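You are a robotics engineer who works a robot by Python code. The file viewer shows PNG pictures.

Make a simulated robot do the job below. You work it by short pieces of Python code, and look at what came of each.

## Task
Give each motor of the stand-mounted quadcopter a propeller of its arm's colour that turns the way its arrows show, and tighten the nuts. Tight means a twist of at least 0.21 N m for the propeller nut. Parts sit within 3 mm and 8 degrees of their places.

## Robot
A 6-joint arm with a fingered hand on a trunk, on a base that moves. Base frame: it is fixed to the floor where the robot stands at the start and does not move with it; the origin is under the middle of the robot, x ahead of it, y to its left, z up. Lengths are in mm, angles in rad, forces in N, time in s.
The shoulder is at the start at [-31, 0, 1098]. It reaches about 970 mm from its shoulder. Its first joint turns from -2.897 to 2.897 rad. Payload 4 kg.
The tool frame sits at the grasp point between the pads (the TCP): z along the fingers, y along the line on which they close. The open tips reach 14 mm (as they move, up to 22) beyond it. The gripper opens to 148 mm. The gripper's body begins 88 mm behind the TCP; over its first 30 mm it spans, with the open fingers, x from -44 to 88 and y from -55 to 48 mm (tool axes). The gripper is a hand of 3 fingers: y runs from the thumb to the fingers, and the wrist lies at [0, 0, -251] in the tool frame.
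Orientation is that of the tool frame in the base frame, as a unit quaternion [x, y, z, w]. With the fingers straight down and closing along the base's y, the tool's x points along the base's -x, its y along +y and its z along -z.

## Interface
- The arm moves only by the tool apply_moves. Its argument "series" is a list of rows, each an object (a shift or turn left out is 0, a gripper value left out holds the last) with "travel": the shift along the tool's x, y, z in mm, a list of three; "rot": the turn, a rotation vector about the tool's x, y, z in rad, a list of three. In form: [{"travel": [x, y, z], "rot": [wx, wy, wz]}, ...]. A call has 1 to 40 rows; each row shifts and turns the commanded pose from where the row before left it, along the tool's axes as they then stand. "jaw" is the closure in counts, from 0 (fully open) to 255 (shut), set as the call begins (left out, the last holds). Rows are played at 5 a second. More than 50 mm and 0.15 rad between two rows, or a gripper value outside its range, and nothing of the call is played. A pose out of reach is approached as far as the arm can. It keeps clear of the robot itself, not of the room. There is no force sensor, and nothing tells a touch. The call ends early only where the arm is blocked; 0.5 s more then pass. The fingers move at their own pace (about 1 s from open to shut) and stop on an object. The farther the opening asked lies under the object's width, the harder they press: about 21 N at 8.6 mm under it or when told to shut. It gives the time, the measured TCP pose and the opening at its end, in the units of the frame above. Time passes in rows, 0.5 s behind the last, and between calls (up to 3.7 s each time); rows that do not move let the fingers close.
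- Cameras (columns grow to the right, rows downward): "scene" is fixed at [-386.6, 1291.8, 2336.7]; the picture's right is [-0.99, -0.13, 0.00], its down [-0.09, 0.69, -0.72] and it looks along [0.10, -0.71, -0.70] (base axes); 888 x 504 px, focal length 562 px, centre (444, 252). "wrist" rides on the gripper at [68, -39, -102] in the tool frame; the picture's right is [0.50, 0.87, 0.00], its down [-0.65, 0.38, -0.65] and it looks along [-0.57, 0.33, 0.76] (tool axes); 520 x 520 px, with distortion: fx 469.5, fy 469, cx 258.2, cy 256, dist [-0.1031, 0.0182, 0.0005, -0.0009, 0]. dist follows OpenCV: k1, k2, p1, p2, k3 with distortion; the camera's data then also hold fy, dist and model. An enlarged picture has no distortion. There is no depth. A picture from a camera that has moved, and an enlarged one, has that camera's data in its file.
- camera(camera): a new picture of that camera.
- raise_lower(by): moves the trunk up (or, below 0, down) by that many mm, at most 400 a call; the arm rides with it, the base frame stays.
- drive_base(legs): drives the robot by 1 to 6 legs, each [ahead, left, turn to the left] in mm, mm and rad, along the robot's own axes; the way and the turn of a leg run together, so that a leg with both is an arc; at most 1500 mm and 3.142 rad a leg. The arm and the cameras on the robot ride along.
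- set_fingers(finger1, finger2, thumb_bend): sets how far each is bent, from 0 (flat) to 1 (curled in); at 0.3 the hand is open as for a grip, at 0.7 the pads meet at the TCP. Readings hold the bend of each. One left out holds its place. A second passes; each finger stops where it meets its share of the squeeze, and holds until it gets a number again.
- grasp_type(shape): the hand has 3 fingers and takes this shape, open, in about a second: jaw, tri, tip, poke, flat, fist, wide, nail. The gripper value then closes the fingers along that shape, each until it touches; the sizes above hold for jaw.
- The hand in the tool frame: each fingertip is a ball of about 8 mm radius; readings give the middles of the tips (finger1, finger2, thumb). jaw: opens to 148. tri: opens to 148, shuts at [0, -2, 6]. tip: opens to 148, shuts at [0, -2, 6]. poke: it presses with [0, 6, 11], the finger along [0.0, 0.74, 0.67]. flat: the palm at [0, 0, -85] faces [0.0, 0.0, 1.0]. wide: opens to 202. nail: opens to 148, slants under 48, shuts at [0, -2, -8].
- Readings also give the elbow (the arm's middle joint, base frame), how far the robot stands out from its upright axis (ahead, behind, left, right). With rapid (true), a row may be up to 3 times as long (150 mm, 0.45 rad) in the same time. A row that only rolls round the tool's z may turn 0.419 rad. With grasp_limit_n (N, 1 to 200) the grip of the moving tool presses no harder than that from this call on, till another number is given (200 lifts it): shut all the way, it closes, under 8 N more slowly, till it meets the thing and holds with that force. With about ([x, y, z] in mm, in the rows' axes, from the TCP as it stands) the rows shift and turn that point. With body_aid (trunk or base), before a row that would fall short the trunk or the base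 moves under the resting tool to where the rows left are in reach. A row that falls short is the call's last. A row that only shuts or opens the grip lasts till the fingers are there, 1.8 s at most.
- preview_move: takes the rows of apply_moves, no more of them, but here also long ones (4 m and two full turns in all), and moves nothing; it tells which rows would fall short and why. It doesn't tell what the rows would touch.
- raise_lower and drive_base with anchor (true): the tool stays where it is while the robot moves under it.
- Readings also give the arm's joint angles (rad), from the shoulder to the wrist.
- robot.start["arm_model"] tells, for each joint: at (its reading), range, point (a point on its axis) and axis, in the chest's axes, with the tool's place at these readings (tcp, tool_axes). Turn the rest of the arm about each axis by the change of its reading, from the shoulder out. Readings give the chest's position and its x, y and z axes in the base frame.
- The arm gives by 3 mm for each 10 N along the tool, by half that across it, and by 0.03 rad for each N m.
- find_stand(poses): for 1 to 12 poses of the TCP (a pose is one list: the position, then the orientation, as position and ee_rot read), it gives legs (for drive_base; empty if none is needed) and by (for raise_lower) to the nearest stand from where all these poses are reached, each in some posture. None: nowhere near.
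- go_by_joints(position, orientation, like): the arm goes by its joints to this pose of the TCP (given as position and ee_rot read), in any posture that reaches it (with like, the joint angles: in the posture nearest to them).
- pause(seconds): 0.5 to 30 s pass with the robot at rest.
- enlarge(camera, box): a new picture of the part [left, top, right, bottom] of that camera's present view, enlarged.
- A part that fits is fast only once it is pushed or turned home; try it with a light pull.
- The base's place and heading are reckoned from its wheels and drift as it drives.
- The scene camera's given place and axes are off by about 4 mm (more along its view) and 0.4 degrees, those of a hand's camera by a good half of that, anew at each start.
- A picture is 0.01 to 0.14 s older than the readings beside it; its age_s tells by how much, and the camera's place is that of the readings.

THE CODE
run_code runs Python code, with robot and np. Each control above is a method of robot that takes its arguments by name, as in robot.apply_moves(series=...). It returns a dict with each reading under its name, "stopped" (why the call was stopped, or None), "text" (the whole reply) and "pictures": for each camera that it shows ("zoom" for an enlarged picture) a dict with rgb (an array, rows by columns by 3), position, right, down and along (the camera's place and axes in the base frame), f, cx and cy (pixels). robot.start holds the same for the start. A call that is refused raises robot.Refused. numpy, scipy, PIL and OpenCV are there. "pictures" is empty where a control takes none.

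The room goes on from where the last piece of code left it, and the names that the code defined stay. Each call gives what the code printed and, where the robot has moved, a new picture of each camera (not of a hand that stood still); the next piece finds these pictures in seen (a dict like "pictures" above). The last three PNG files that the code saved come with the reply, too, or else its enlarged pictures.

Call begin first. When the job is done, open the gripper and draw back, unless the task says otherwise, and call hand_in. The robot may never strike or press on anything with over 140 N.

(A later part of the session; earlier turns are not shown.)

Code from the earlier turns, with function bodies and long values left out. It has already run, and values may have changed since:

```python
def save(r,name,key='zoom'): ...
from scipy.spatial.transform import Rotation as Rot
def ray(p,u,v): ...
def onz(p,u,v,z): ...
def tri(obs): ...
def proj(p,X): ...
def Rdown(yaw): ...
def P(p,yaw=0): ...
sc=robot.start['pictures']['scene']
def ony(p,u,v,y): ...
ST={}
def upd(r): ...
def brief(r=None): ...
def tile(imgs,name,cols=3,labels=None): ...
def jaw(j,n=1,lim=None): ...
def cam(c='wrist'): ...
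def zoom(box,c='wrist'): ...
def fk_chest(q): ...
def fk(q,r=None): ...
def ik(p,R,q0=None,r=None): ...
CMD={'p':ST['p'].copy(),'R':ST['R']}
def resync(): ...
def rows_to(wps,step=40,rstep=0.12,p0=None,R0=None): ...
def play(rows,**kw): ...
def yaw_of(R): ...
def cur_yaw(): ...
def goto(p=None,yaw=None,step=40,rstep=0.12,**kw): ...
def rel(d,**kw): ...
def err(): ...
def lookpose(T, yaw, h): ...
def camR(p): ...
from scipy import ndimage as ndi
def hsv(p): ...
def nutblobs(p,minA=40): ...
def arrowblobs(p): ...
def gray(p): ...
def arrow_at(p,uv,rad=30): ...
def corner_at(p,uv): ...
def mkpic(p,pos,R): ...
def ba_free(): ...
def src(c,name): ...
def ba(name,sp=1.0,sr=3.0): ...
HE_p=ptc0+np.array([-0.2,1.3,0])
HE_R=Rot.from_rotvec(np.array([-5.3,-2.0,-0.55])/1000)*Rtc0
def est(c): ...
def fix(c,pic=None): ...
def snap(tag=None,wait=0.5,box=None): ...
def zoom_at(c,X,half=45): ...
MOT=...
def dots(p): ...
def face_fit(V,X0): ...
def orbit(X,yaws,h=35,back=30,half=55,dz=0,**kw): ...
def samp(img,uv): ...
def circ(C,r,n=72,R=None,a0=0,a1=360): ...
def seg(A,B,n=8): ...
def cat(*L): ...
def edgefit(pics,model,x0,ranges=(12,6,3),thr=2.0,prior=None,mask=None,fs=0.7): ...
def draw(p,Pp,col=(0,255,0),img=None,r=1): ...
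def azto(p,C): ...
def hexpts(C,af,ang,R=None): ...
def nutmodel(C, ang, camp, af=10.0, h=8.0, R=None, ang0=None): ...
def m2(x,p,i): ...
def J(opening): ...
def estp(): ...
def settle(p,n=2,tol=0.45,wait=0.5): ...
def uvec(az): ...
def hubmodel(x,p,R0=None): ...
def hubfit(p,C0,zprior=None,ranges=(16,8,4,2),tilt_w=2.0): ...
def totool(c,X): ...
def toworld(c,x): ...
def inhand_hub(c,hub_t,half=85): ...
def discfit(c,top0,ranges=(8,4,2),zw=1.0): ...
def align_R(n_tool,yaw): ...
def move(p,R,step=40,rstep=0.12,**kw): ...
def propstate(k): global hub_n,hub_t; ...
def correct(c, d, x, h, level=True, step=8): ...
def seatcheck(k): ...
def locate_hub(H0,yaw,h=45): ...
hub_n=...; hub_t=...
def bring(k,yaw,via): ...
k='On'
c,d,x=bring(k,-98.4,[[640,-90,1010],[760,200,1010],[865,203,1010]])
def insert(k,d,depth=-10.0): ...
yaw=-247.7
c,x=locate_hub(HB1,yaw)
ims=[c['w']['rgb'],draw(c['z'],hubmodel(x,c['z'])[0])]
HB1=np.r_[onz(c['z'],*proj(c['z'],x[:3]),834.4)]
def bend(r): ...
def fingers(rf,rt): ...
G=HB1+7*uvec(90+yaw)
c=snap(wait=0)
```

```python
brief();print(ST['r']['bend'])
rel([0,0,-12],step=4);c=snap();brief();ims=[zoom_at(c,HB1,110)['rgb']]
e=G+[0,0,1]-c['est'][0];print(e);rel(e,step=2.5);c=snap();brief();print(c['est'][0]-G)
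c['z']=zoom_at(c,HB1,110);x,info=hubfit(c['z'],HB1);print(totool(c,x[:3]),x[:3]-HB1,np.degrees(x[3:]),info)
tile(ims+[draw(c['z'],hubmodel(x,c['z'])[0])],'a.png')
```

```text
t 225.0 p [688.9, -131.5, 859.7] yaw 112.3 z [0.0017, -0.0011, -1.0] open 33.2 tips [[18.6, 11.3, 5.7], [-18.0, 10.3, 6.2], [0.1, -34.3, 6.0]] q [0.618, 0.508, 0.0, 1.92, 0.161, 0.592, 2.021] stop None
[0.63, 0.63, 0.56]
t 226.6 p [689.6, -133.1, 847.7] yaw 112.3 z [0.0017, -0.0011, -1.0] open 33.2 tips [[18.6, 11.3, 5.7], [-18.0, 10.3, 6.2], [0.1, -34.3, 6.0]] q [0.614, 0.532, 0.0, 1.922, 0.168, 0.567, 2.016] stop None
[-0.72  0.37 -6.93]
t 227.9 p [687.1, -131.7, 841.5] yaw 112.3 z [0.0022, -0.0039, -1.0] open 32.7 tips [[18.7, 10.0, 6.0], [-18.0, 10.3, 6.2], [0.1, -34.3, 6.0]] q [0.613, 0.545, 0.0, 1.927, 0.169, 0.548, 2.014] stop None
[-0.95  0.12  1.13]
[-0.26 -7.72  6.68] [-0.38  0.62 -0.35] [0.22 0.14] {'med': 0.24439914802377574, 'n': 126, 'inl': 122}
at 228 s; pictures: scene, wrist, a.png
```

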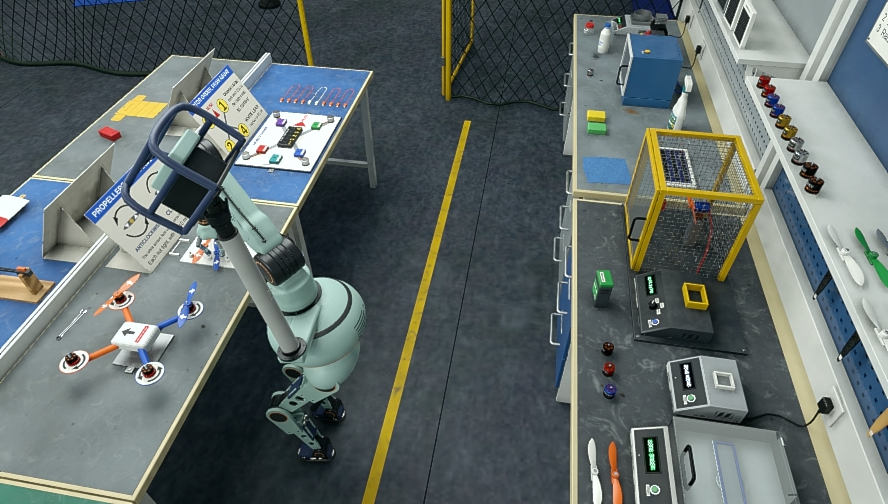

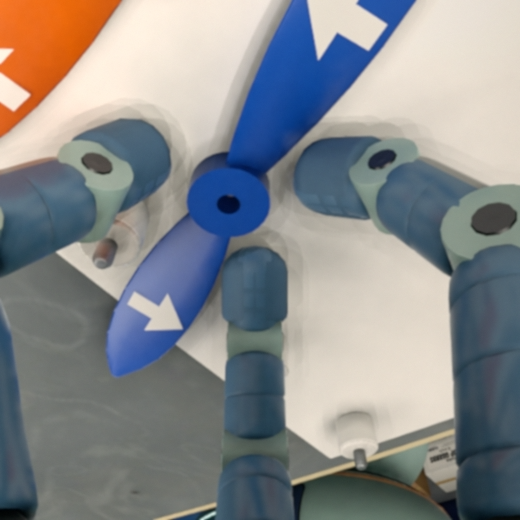

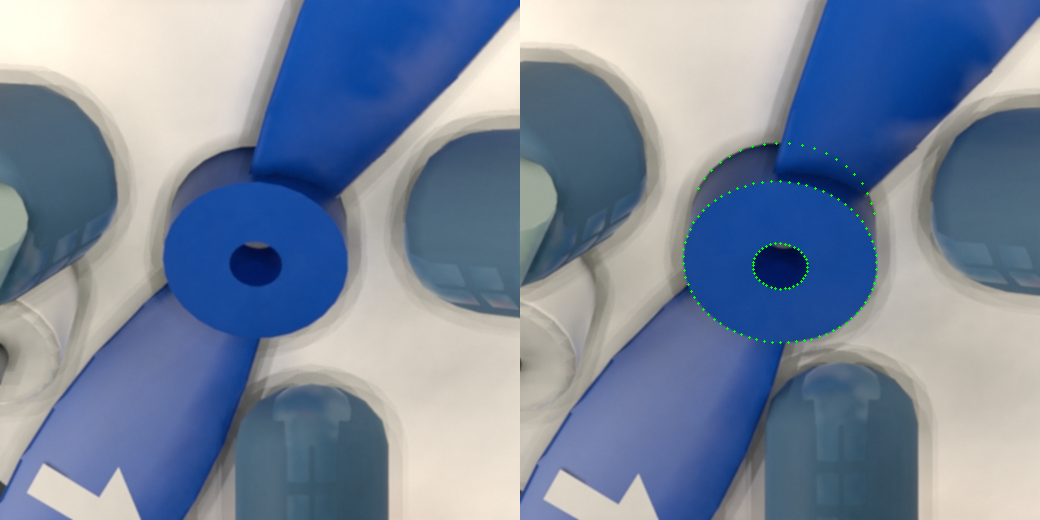

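```python
for i in range(4):
    rel([0.2,0,-1.0]);c=snap();c['z']=zoom_at(c,HB1,85);x,info=hubfit(c['z'],HB1)
    ht=totool(c,x[:3]);print(CMD['p'][2],c['est'][0][2],ht,ST['r']['fingertips'])
    if ht[2]<4.5: break
tile([draw(c['z'],hubmodel(x,c['z'])[0])],'a.png')
```

```text
837.6707675042604 840.7306227588892 [-0.16 -7.75  6.52] [[19.0, 10.4, 7.0], [-18.0, 10.3, 6.2], [0.1, -34.3, 6.0]]
836.6707675042604 840.377435461537 [ 0.   -7.91  6.39] [[18.0, 9.7, 6.4], [-18.0, 10.3, 6.2], [0.1, -34.3, 6.0]]
835.6707675042604 840.9854669334607 [-0.37 -7.53  6.29] [[17.9, 10.5, 6.5], [-17.5, 10.2, 6.5], [0.1, -34.3, 6.0]]
834.6707675042604 839.920923273425 [-0.45 -7.17  6.5 ] [[17.9, 10.5, 6.5], [-18.1, 9.8, 6.2], [0.3, -32.6, 6.1]]
at 232 s; pictures: scene, wrist, a.png
```

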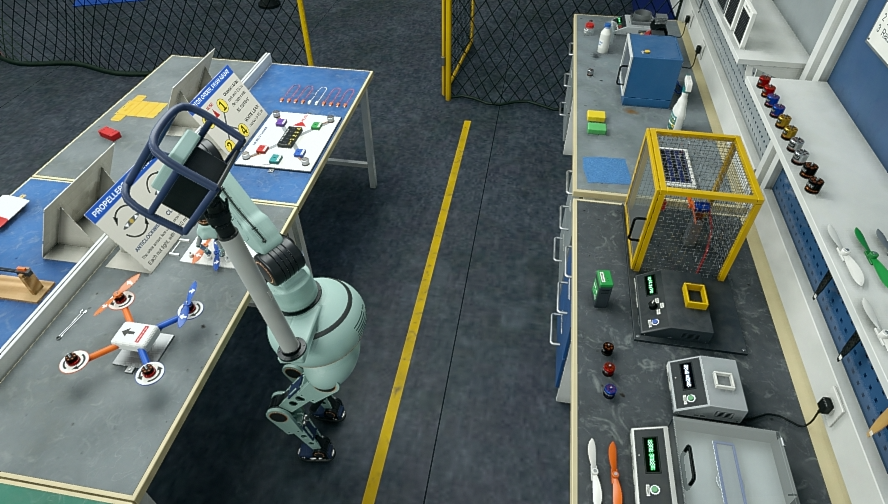

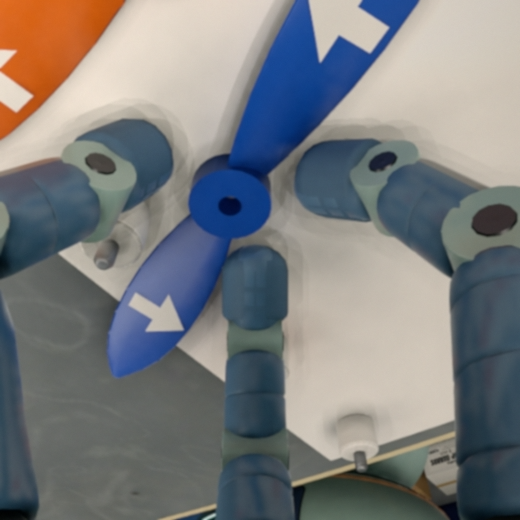

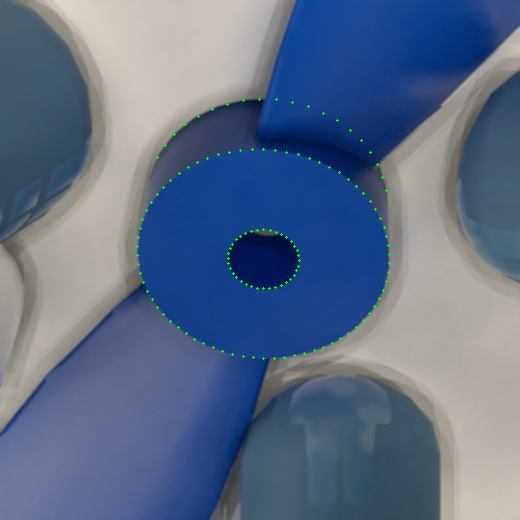

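```python
rel([0,0,4.3],step=2);c=snap();c['z']=zoom_at(c,HB1,85);x,info=hubfit(c['z'],HB1);print(totool(c,x[:3]),c['est'][0],CMD['p'])
ims=[]
for rf,rt in[(14,27),(7,7)]:
    fingers(rf,rt);upd(robot.pause(seconds=1.5));c=snap();hub_t,hub_n,x,info=inhand_hub(c,totool(c,x[:3]))
    print(ST['r']['opening'],ST['r']['fingertips'],hub_t,x[:3]-HB1,np.degrees(x[3:]),info);ims.append(draw(c['z'],hubmodel(x,c['z'])[0]))
tile(ims,'a.png')
```

```text
[-0.38 -7.27  7.06] [ 688.59 -132.17  840.45] [ 688.39 -131.03  838.97]
14 27 [[13.4, 7.8, 5.8], [-12.7, 8.4, 6.2], [-0.6, -28.7, 6.2]] [0.66, 0.66, 0.59] 24.4
23.7 [[12.1, 8.0, 6.0], [-12.7, 8.4, 6.2], [-0.6, -28.7, 6.2]] [-0.36 -7.32  6.73] [ 0.1  -0.26 -0.7 ] [0.1  0.08] {'med': 0.26056968698087773, 'n': 123, 'inl': 120}
7 7 [[10.3, 5.5, 6.2], [-10.0, 6.3, 6.2], [0.6, -26.1, 7.8]] [0.68, 0.68, 0.62] 18.8
17.8 [[9.5, 4.9, 7.4], [-8.0, 4.5, 6.7], [-0.3, -27.0, 8.5]] [-5.95 -5.45 18.73] [ -3.19   4.27 -11.35] [9.08 3.19] {'med': 0.5838746564482045, 'n': 40, 'inl': 28}
at 239 s; pictures: scene, wrist, a.png
```

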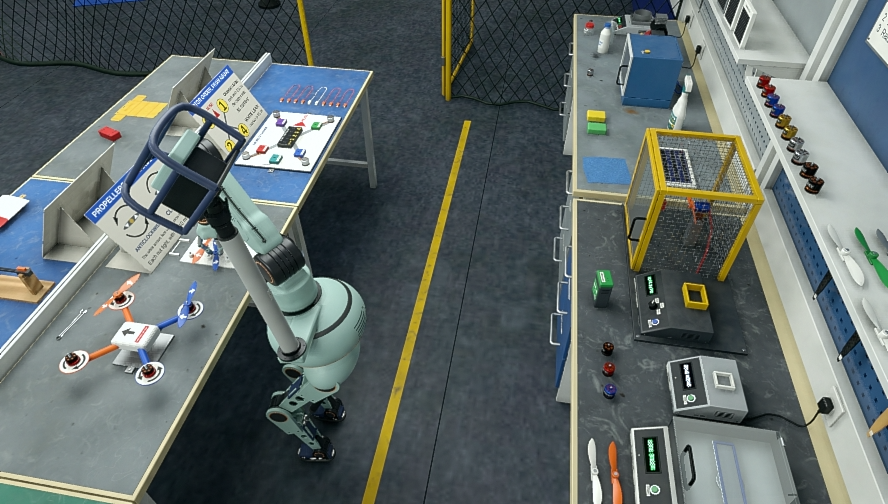

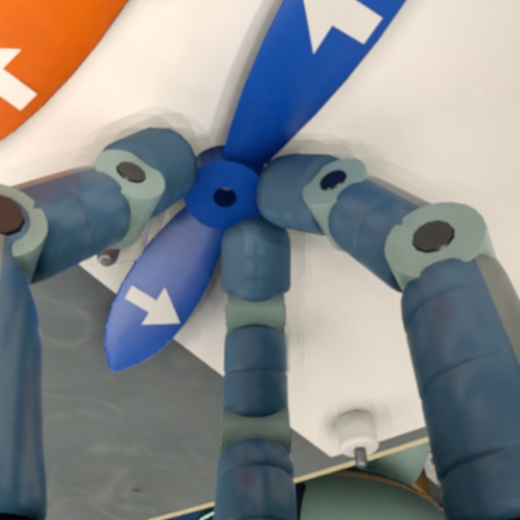

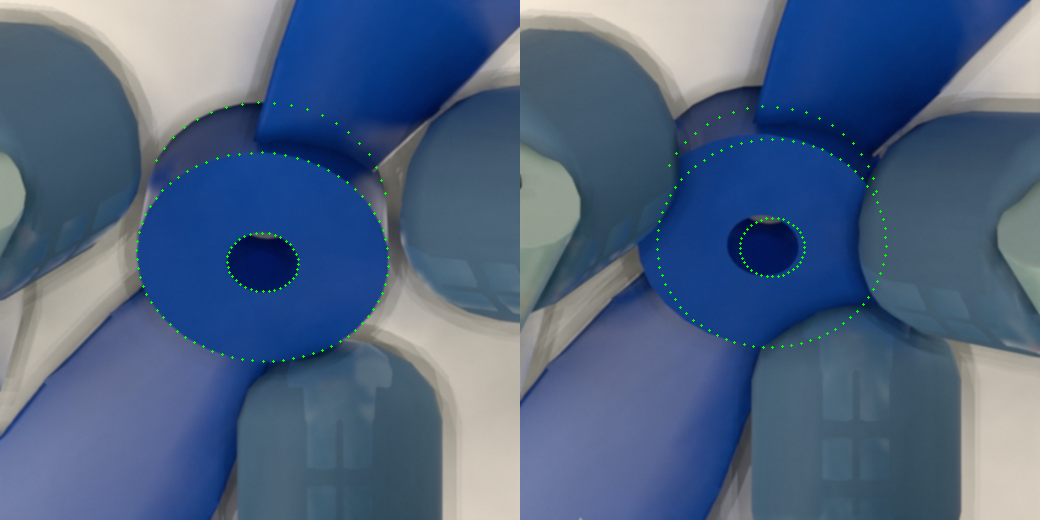

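```python
x,info=hubfit(c['z'],onz(c['z'],243,245,834.2),zprior=834.2,ranges=(8,4,2));print(totool(c,x[:3]),c['est'][0],np.degrees(x[3:]),info)
fingers(22,34);upd(robot.pause(seconds=1.0));rel([0,0,30],step=8)
r=upd(robot.grasp_type(shape='nail'));upd(robot.pause(seconds=0.5))
ims=[]
for op in[48,36,24]:
    jaw(J(op),4,lim=20);c=snap();print(op,ST['r']['opening'],ST['r']['fingertips'],ST['r']['bend']);ims.append(zoom([110,110,400,400])['rgb'])
ims.append(zoom([180,215,260,285],'scene')['rgb'][:,:520])
tile(ims,'a.png',2)
```

```text
[ 0.33 -9.19  8.2 ] [ 688.97 -132.29  841.75] [0.19 0.  ] {'med': 0.26242526372976527, 'n': 97, 'inl': 92}
22 34 [[10.0, 4.7, 6.0], [-10.2, 5.7, 5.6], [0.2, -30.6, 7.2]] [0.68, 0.68, 0.59] 22.6
48 48.5 [[27.9, 16.6, -8.6], [-27.7, 16.6, -8.1], [0.2, -32.8, -8.2]] [0.61, 0.61, 0.49]
36 34.8 [[21.4, 12.5, -8.0], [-21.9, 12.9, -8.2], [0.1, -26.8, -7.9]] [0.65, 0.65, 0.54]
24 23.6 [[16.4, 9.7, -8.3], [-16.4, 9.7, -9.6], [0.3, -20.4, -8.4]] [0.69, 0.69, 0.57]
at 251 s; pictures: scene, wrist, a.png
```

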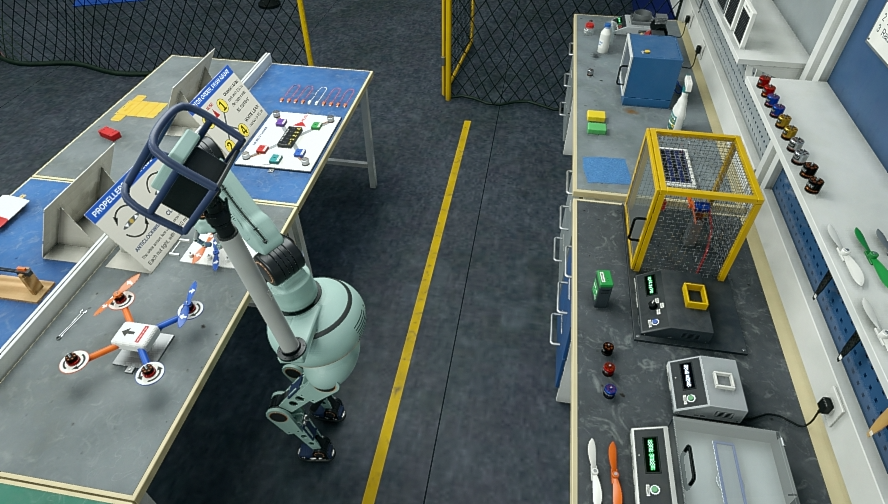

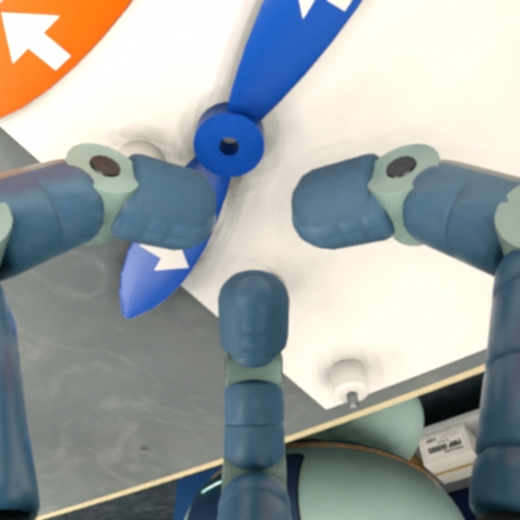

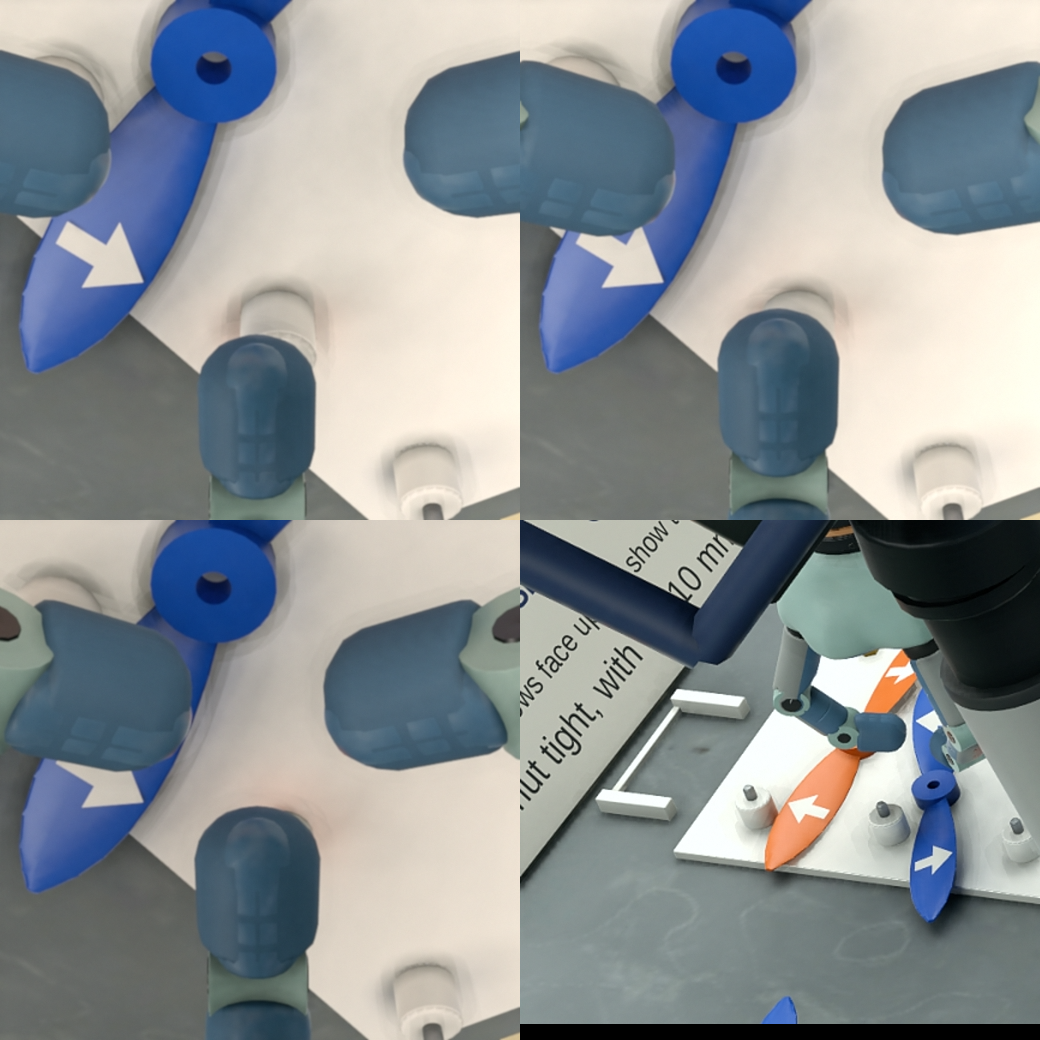

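```python
WT=mkpic(robot.start['pictures']['wrist'],HE_p,HE_R)
def onplane(p,u,v,n,d):
    o,dd=ray(p,u,v);return o+dd*(d-o@n)/(dd@n)
n1=np.array([-0.5,0.866,0]);e1=np.array([0.866,0.5,0])
for nm,uv in {'tri215 dip':(372,163),'tri215 pip':(485,220),'nail24 dip':(401,166),'nail215 dip':(388,171),'nail235 dip':(361,183),'tri80 dip':(489,122)}.items():
    X=onplane(WT,*uv,n1,-8.0);print(nm,X@e1,X[2])
p0=CMD['p'].copy()
goto([700,-100,1000]);goto([640,330,1060],-150)
def scene_at(X,half=25):
    u,v=proj(sc,X);return zoom([u-half*1.76,v-half,u+half*1.76,v+half],'scene')
jaw(J(36),2);upd(robot.pause(seconds=0.5));a=scene_at(CMD['p']+[0,0,10],25)
goto(None,-90);upd(robot.pause(seconds=0.5));b=scene_at(CMD['p']+[0,0,10],25)
tile([a['rgb'],b['rgb']],'a.png',1)
```

```text
tri215 dip 35.78549649585442 -7.517295138320733
tri215 pip 49.973607333607234 -38.38212591638455
nail24 dip 41.214826962100084 -13.40482852984293
nail215 dip 38.33424018366333 -13.098549231632873
nail235 dip 32.07818973386272 -13.012557692949883
tri80 dip 60.904551936206566 -11.962754547385288
at 260 s; pictures: scene, wrist, a.png
```

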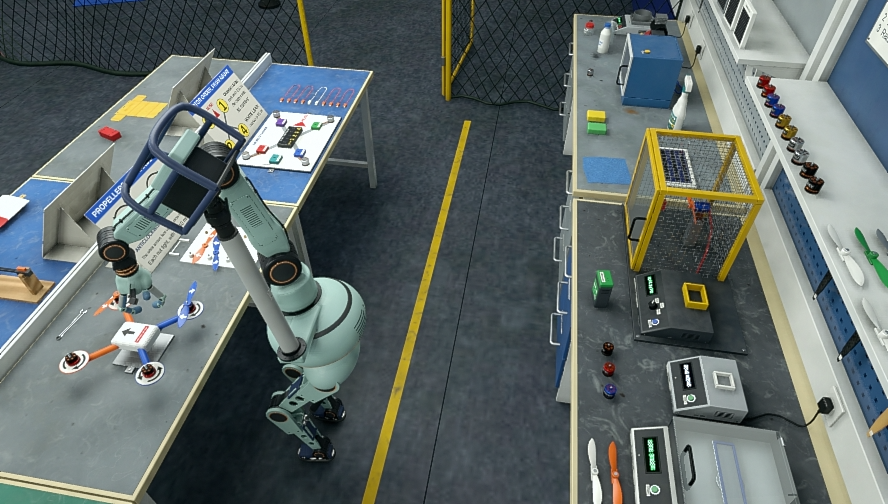

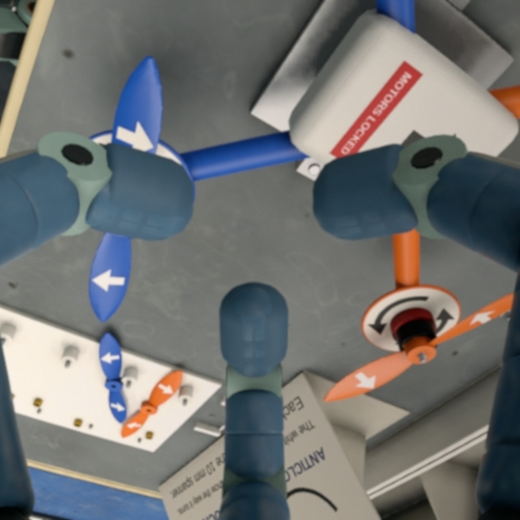

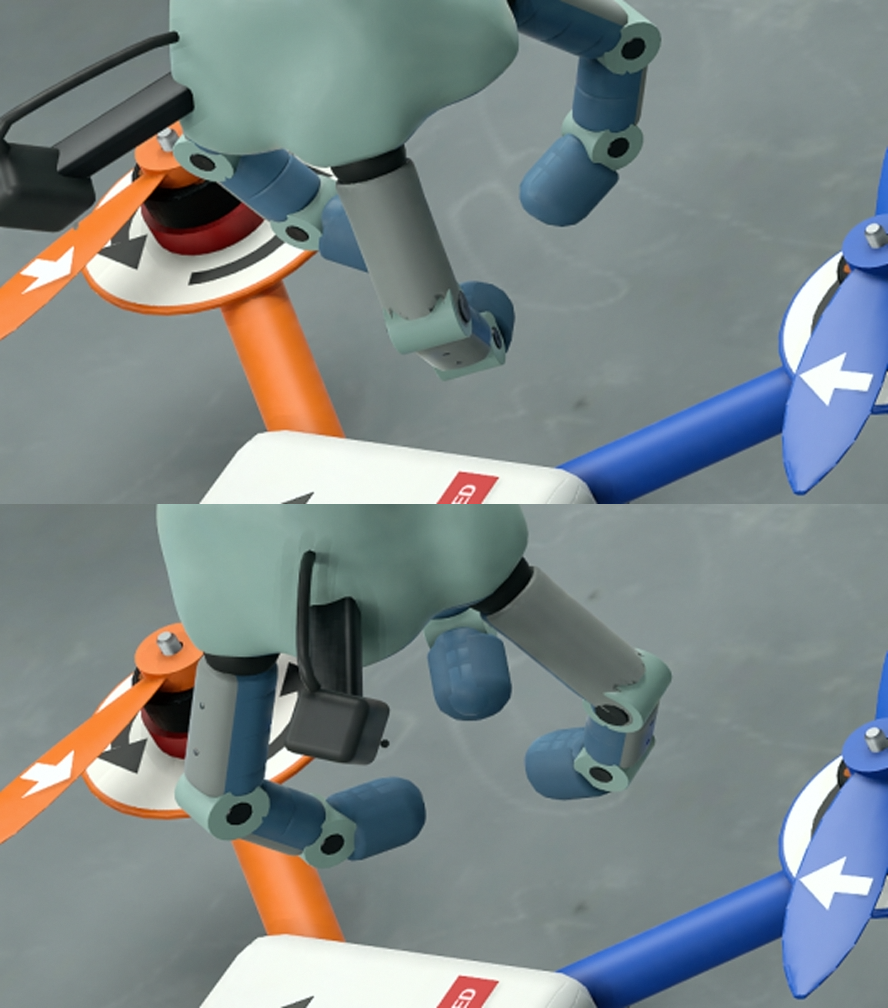

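```python
def propaxis(c,H,col):
    # direction of the blades from the colour mask, thrown on the blades' plane
    p=c['w'];h=hsv(p)
    m=((h[...,0]>105)&(h[...,0]<125)&(h[...,1]>110)&(h[...,2]>70)) if col=='B' else ((h[...,0]<14)&(h[...,1]>110)&(h[...,2]>90))
    m=ndi.binary_fill_holes(ndi.binary_opening(m));L,n=ndi.label(m);u,v=proj(p,H+[8,0,0]).round().astype(int);m=L==L[v,u]
    ys,xs=np.nonzero(m);Pp=np.array([onz(p,a,b,H[2]-4.5) for a,b in zip(xs[::5],ys[::5])])-H
    r=np.hypot(Pp[:,0],Pp[:,1]);s=(r>70)&(r<110);a=np.arctan2(Pp[s,1],Pp[s,0])
    return np.degrees(np.angle(np.exp(2j*a).mean())/2)%180,r.max()
jaw(J(48),1,lim=20)
goto([690,-100,1000],-200);goto([695,-128,930],-247.7)
HB1=np.array([697,-128.2,834.4])
c,x=locate_hub(HB1,-247.7);HB1=onz(c['z'],*proj(c['z'],x[:3]),834.3);print(HB1)
ax=propaxis(c,HB1,'B');print(ax);ims=[c['w']['rgb']]
yaw=-247.7
G=HB1+5*uvec(90+yaw);G[2]=826.5
jaw(J(44),2)
goto(G+[0,0,22],yaw,step=10);print(settle(G+[0,0,22],1));c=snap(wait=0);ims.append(c['w']['rgb'])
rel([0,0,-16],step=4);c=snap();c['z']=zoom_at(c,HB1,110);x,info=hubfit(c['z'],HB1);print(totool(c,x[:3]),x[:3]-HB1,c['est'][0],CMD['p']);brief()
tile(ims+[draw(c['z'],hubmodel(x,c['z'])[0])],'a.png')
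```

```text
hub [ 698.13 -128.65  834.27] [ 0.18 -0.07] {'med': 0.24227920578900208, 'n': 124, 'inl': 124}
[ 698.15 -128.67  834.3 ]
(np.float64(111.92199699309936), np.float64(99.9251866662568))
[ 0.27  0.62 -0.19]
[ 0.59 -5.35 -1.08] [-0.36  0.01 -0.71] [ 692.61 -130.14  832.51] [ 692.03 -130.19  830.88]
t 273.3 p [691.6, -129.0, 832.5] yaw 112.3 z [0.0005, -0.0028, -1.0] open 42.5 tips [[25.9, 15.2, -8.8], [-26.5, 15.2, -8.2], [0.1, -29.2, -7.8]] q [0.602, 0.565, 0.0, 1.916, 0.166, 0.539, 2.026] stop None
at 273 s; pictures: scene, wrist, a.png
```

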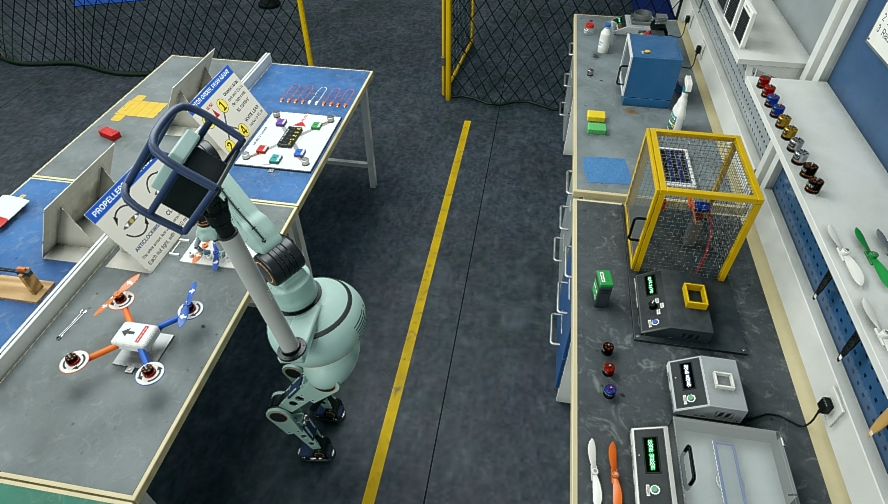

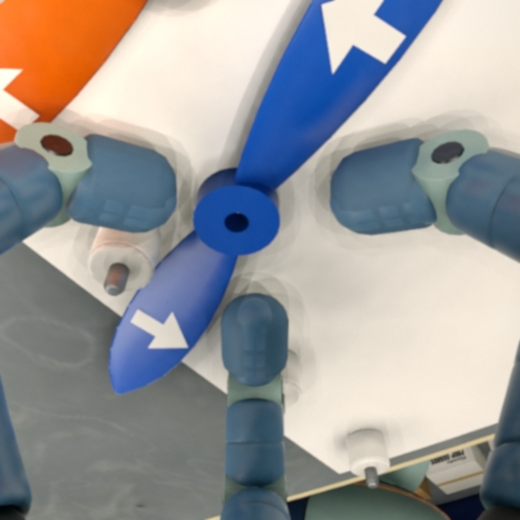

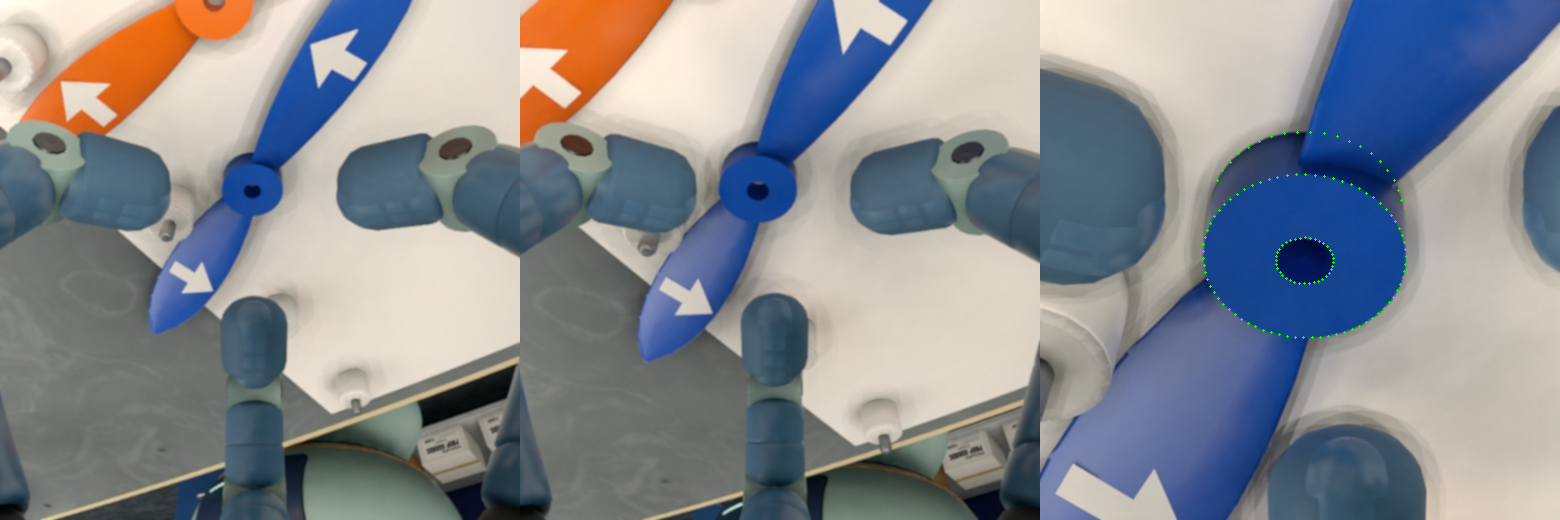

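```python
def touchdown(H,steps,half=85):
    prev=None
    for dz in steps:
        rel([0,0,-dz],step=1.5);c=snap();c['z']=zoom_at(c,H,half);x,info=hubfit(c['z'],H)
        ht=totool(c,x[:3]);print(round(CMD['p'][2],2),round(c['est'][0][2],2),ht,np.degrees(x[3:]),ST['r']['fingertips'])
        if prev is not None and prev-ht[2]<0.35*dz: break
        prev=ht[2]
    return c,x,ht
c,x,ht=touchdown(HB1,[2.5,1.2,1.2,1.2,1.2,1.2])
tile([draw(c['z'],hubmodel(x,c['z'])[0])],'a.png')
```

```text
828.38 830.16 [-0.36 -5.65 -3.28] [ 0.17 -0.04] [[25.9, 15.2, -8.8], [-26.5, 15.2, -8.2], [0.1, -29.2, -7.8]]
827.18 829.64 [-0.39 -5.64 -4.25] [ 0.16 -0.01] [[25.9, 15.2, -8.8], [-26.5, 15.2, -8.2], [0.1, -29.2, -7.8]]
825.98 827.91 [-0.37 -5.68 -5.78] [0.15 0.05] [[25.9, 15.2, -8.8], [-26.5, 15.2, -8.2], [0.1, -29.2, -7.8]]
824.78 826.55 [-0.42 -5.66 -6.74] [0.19 0.04] [[25.9, 15.2, -8.8], [-26.5, 15.2, -8.2], [0.1, -29.2, -7.8]]
823.58 825.39 [-0.34 -5.69 -8.35] [ 0.15 -0.01] [[25.9, 15.2, -8.8], [-26.5, 15.2, -8.2], [0.1, -29.2, -7.8]]
822.38 824.72 [-0.31 -5.85 -8.69] [0.2  0.04] [[25.9, 15.2, -8.8], [-26.5, 14.6, -8.0], [0.1, -29.8, -8.1]]
at 279 s; pictures: scene, wrist, a.png
```

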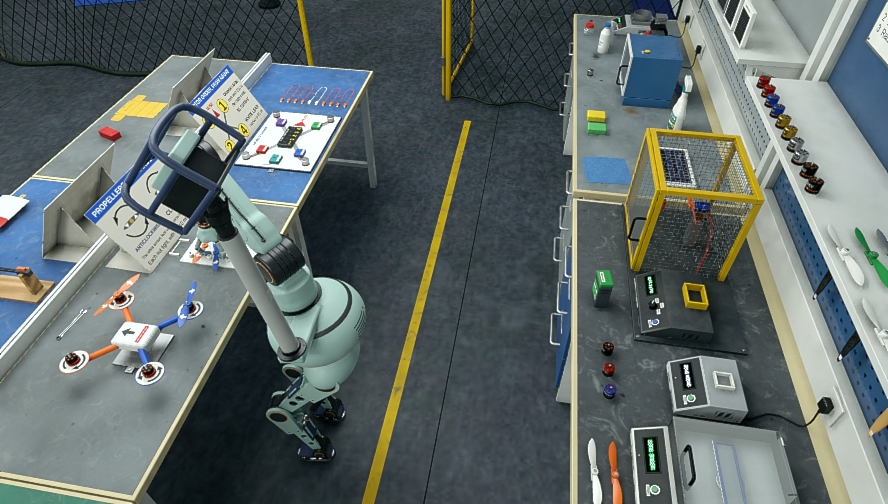

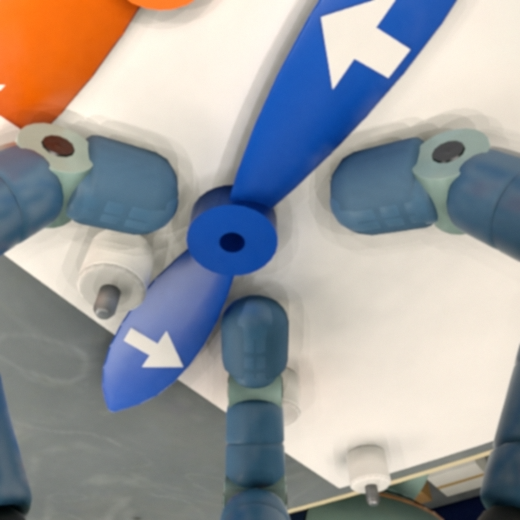

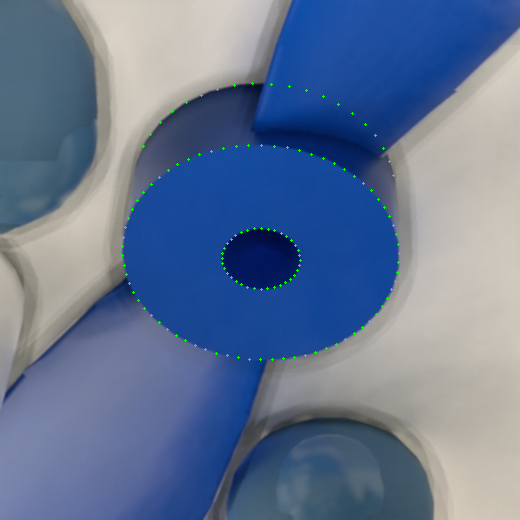

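```python
def refit_hub(c,guess_t,half=85):
    # search a few starts, keep the best
    X0=toworld(c,guess_t);c['z']=zoom_at(c,X0,half);best=None
    for dx,dy in[(0,0),(2,0),(-2,0),(0,2),(0,-2),(2,2),(-2,-2),(2,-2),(-2,2)]:
        x,info=hubfit(c['z'],X0+[dx,dy,0],tilt_w=0.5)
        if best is None or info['inl']>best[1]['inl']: best=(x,info)
        if info['inl']>100: break
    x,info=best;n=Rot.from_rotvec([x[3],x[4],0]).apply([0,0,1.])
    return totool(c,x[:3]),c['est'][1].inv().apply(n),x,info
jaw(255,8,lim=5);c=snap(wait=1.0);hub_t,hub_n,x,info=refit_hub(c,ht)
print(ST['r']['opening'],ST['r']['fingertips'],hub_t,x[:3]-HB1,np.degrees(x[3:]),info)
tile([draw(c['z'],hubmodel(x,c['z'])[0])],'a.png')
```

```text
17.7 [[10.7, 7.6, -9.6], [-11.9, 6.6, -7.2], [-0.2, -22.6, -7.6]] [-0.88 -5.39 -9.4 ] [-1.22  0.56 -0.31] [-0.13 -1.2 ] {'med': 0.2329045771727707, 'n': 94, 'inl': 89}
at 282 s; pictures: scene, wrist, a.png
```

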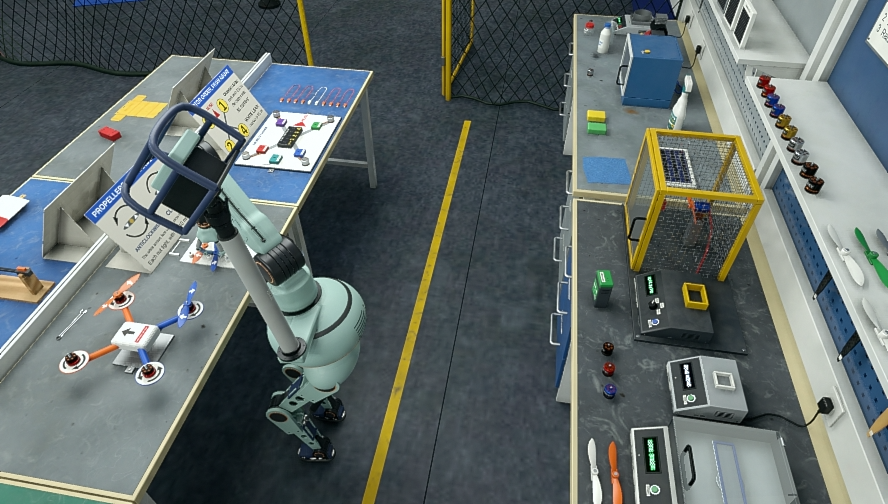

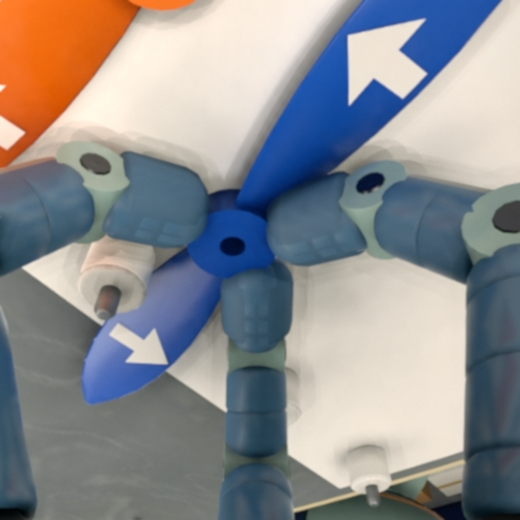

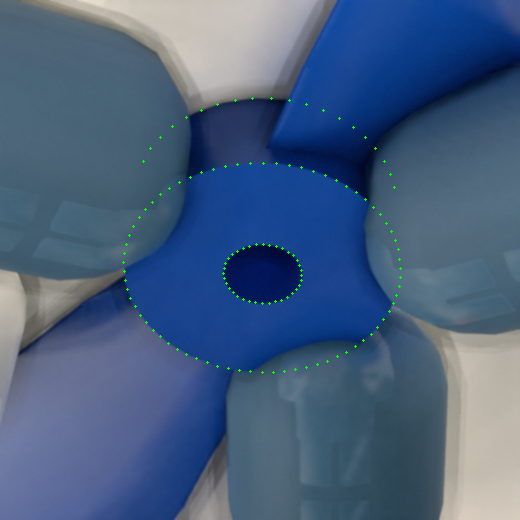

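```python
ims=[]
for dz,st in[(8,4),(32,8)]:
    rel([0,0,dz],step=st);c=snap();hub_t,hub_n,x,info=refit_hub(c,hub_t)
    print(ST['r']['opening'],ST['r']['fingertips'],hub_t,x[:3],np.round(hub_n,3).tolist(),np.degrees(x[3:]),info);ims.append(draw(c['z'],hubmodel(x,c['z'])[0]))
    if hub_t[2]>-6: break
tile(ims,'a.png')
```

```text
17.1 [[10.7, 7.6, -9.6], [-12.3, 8.4, -8.2], [-0.2, -22.6, -7.6]] [-0.9  -5.11 -9.08] [ 697.   -128.53  840.21] [-0.02, 0.028, -0.999] [-0.56 -1.92] {'med': 0.23842032697498422, 'n': 93, 'inl': 87}
16.8 [[9.7, 7.1, -8.0], [-10.9, 6.6, -8.2], [-0.2, -22.6, -7.6]] [-0.51 -5.06 -8.8 ] [ 698.27 -128.13  873.12] [0.008, 0.042, -0.999] [ 1.2  -2.01] {'med': 0.1942701595392225, 'n': 88, 'inl': 86}
at 285 s; pictures: scene, wrist, a.png
```

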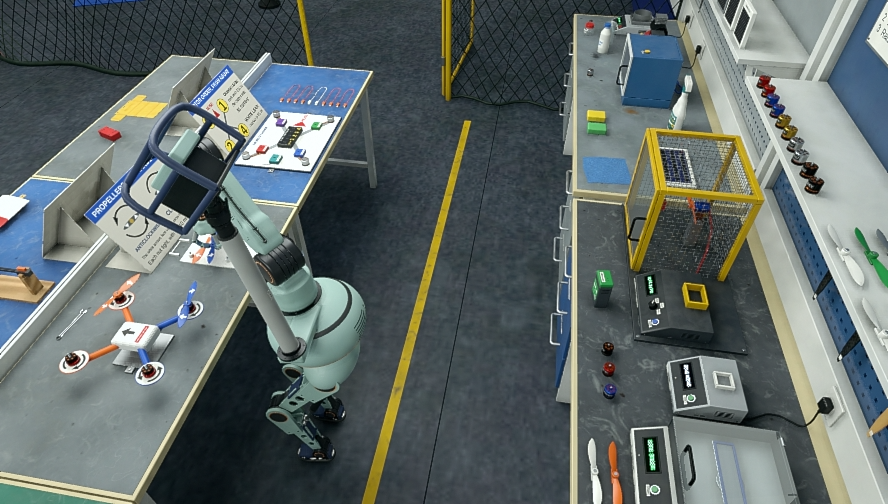

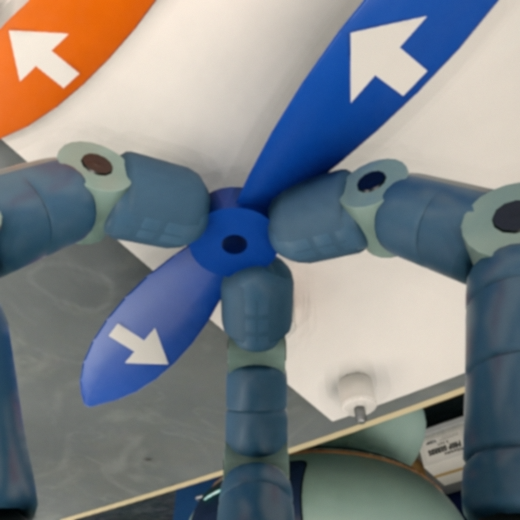

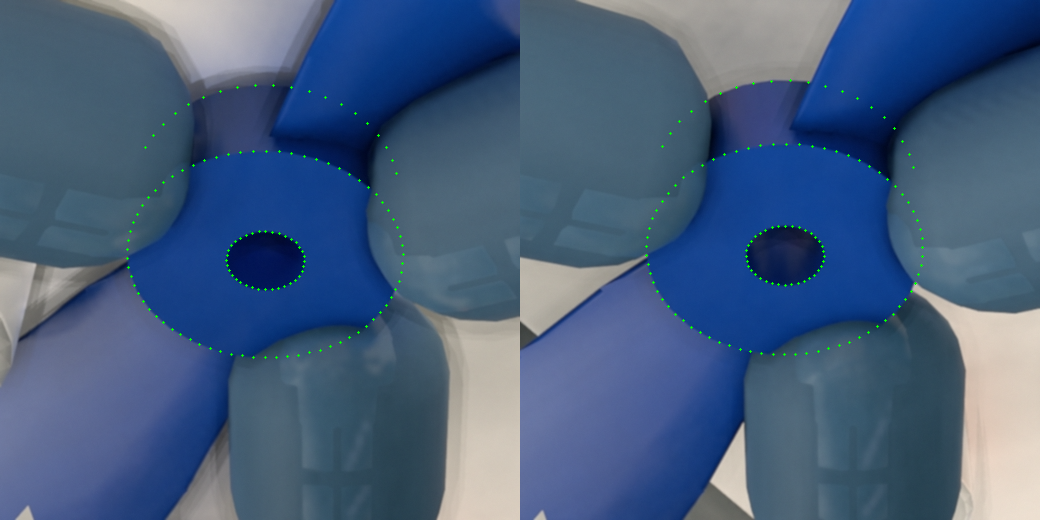

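```python
inhand_hub=refit_hub
goto([695,-128,1000],step=20);goto([680,150,1000],-200,step=20,rstep=0.07)
k='Bf';c,d,x=bring(k,-165,[[630,455,1000]])
```

```text
hub_t [-0.32 -5.35 -8.82] tilt [ 0.44 -0.47] shaft-nom [ 0.64 -1.26 -0.06] bottom-shaft [ 0.28  1.21 25.7 ] {'med': 0.17867283700781916, 'n': 91, 'inl': 86} {'med': 0.028519865994879483, 'n': 112, 'inl': 112} open 16.3
hub_t [-0.29 -5.37 -8.84] tilt [ 0.1  -0.09] shaft-nom [ 0.39 -0.84 -0.05] bottom-shaft [-0.11 -0.85  9.54] {'med': 0.21091217850749058, 'n': 91, 'inl': 87} {'med': 0.2371027588745748, 'n': 101, 'inl': 101} open 16.3
hub_t [-0.24 -5.39 -8.91] tilt [ 0.1 -0.2] shaft-nom [ 0.75 -1.22 -0.38] bottom-shaft [-0.25  0.21  2.76] {'med': 0.23835035258740375, 'n': 90, 'inl': 88} {'med': 0.20636509356316532, 'n': 95, 'inl': 95} open 16.3
at 297 s; pictures: scene, wrist, a.png
```

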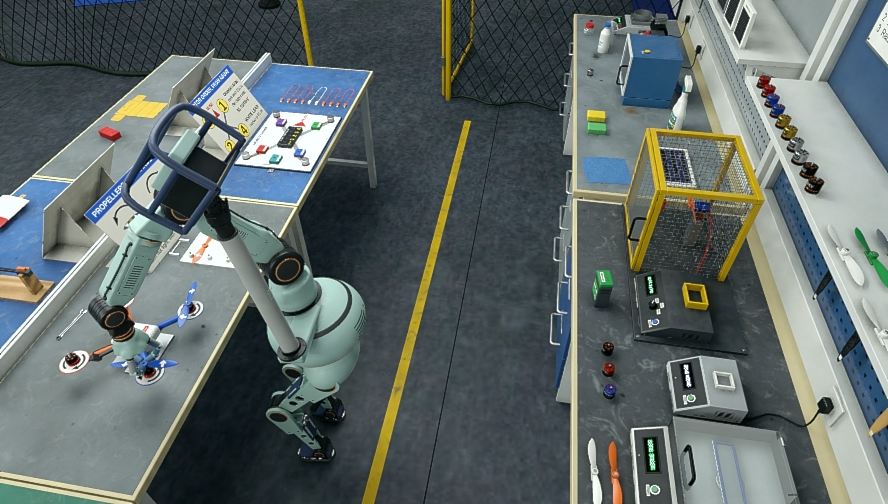

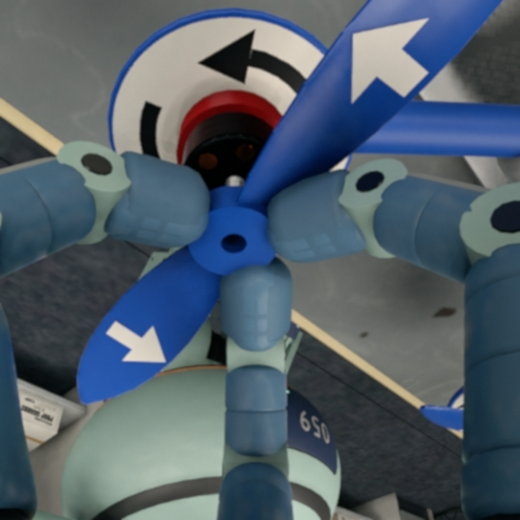

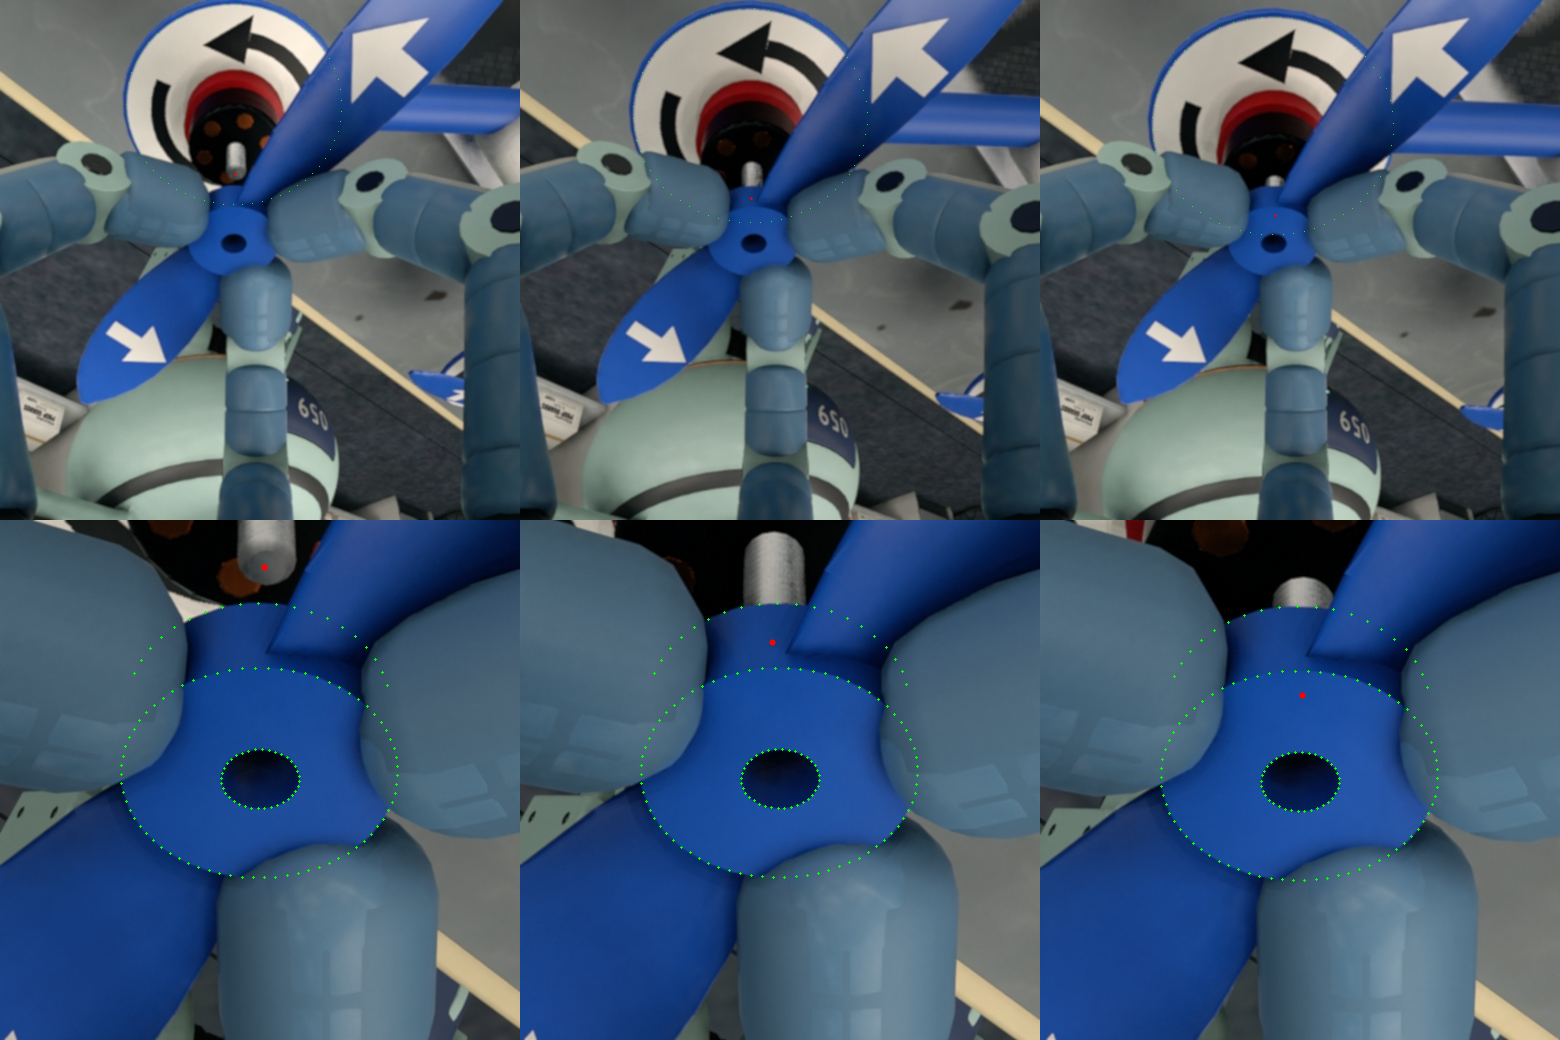

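```python
def insert(k,d,depth=-12.5,op=47):
    z0=hub_t[2];A=[]
    for tgt in[-2,-7,depth]:
        rel([-0.4*d[0],-0.4*d[1],tgt-d[2]],step=1.5);c,d,x,ims=propstate(k);A.append(ims[1])
        if np.degrees(np.hypot(*x[3:]))>5 or abs(hub_t[2]-z0)>1.2: print('halt');tile(A,'a.png');return False
    if d[2]>-7: print('not deep');tile(A,'a.png');return False
    jaw(J(op),4);c=snap();A.append(c['w']['rgb']);print(ST['r']['opening'])
    rel([0,0,30],step=6);goto(MOT[k]+[0,0,35]-30*uvec(0),-30)
    c,i=seatcheck(k);tile(A+i,'a.png');return True
insert(k,d)
```

```text
hub_t [-0.36 -5.55 -9.2 ] tilt [-0.7  -2.29] shaft-nom [ 0.   -0.66 -0.33] bottom-shaft [-0.01  0.36 -1.21] {'med': 0.26691911452390016, 'n': 92, 'inl': 87} {'med': 0.23111999091356414, 'n': 92, 'inl': 92} open 17.0
hub_t [-0.27 -5.43 -9.08] tilt [-0.34 -1.54] shaft-nom [ 0.72 -1.   -0.03] bottom-shaft [ 0.5  -0.48 -7.42] {'med': 0.23473995282448898, 'n': 90, 'inl': 85} {'med': 0.21285660300420256, 'n': 91, 'inl': 90} open 17.0
hub_t [-0.22 -5.5  -9.11] tilt [-0.56 -1.47] shaft-nom [ 0.17 -0.7  -0.33] bottom-shaft [  0.46  -0.5  -11.98] {'med': 0.4460379498455997, 'n': 79, 'inl': 68} {'med': 0.2072619440736228, 'n': 88, 'inl': 84} open 17.0
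48.4
Bf hub top - shaft top [ 0.07 -0.05 -5.88] tilt [-0.01 -0.01] {'med': 0.2824469995123151, 'n': 104, 'inl': 92} {'med': 0.2135877505735802, 'n': 142, 'inl': 138}
at 310 s; pictures: scene, wrist, a.png
```

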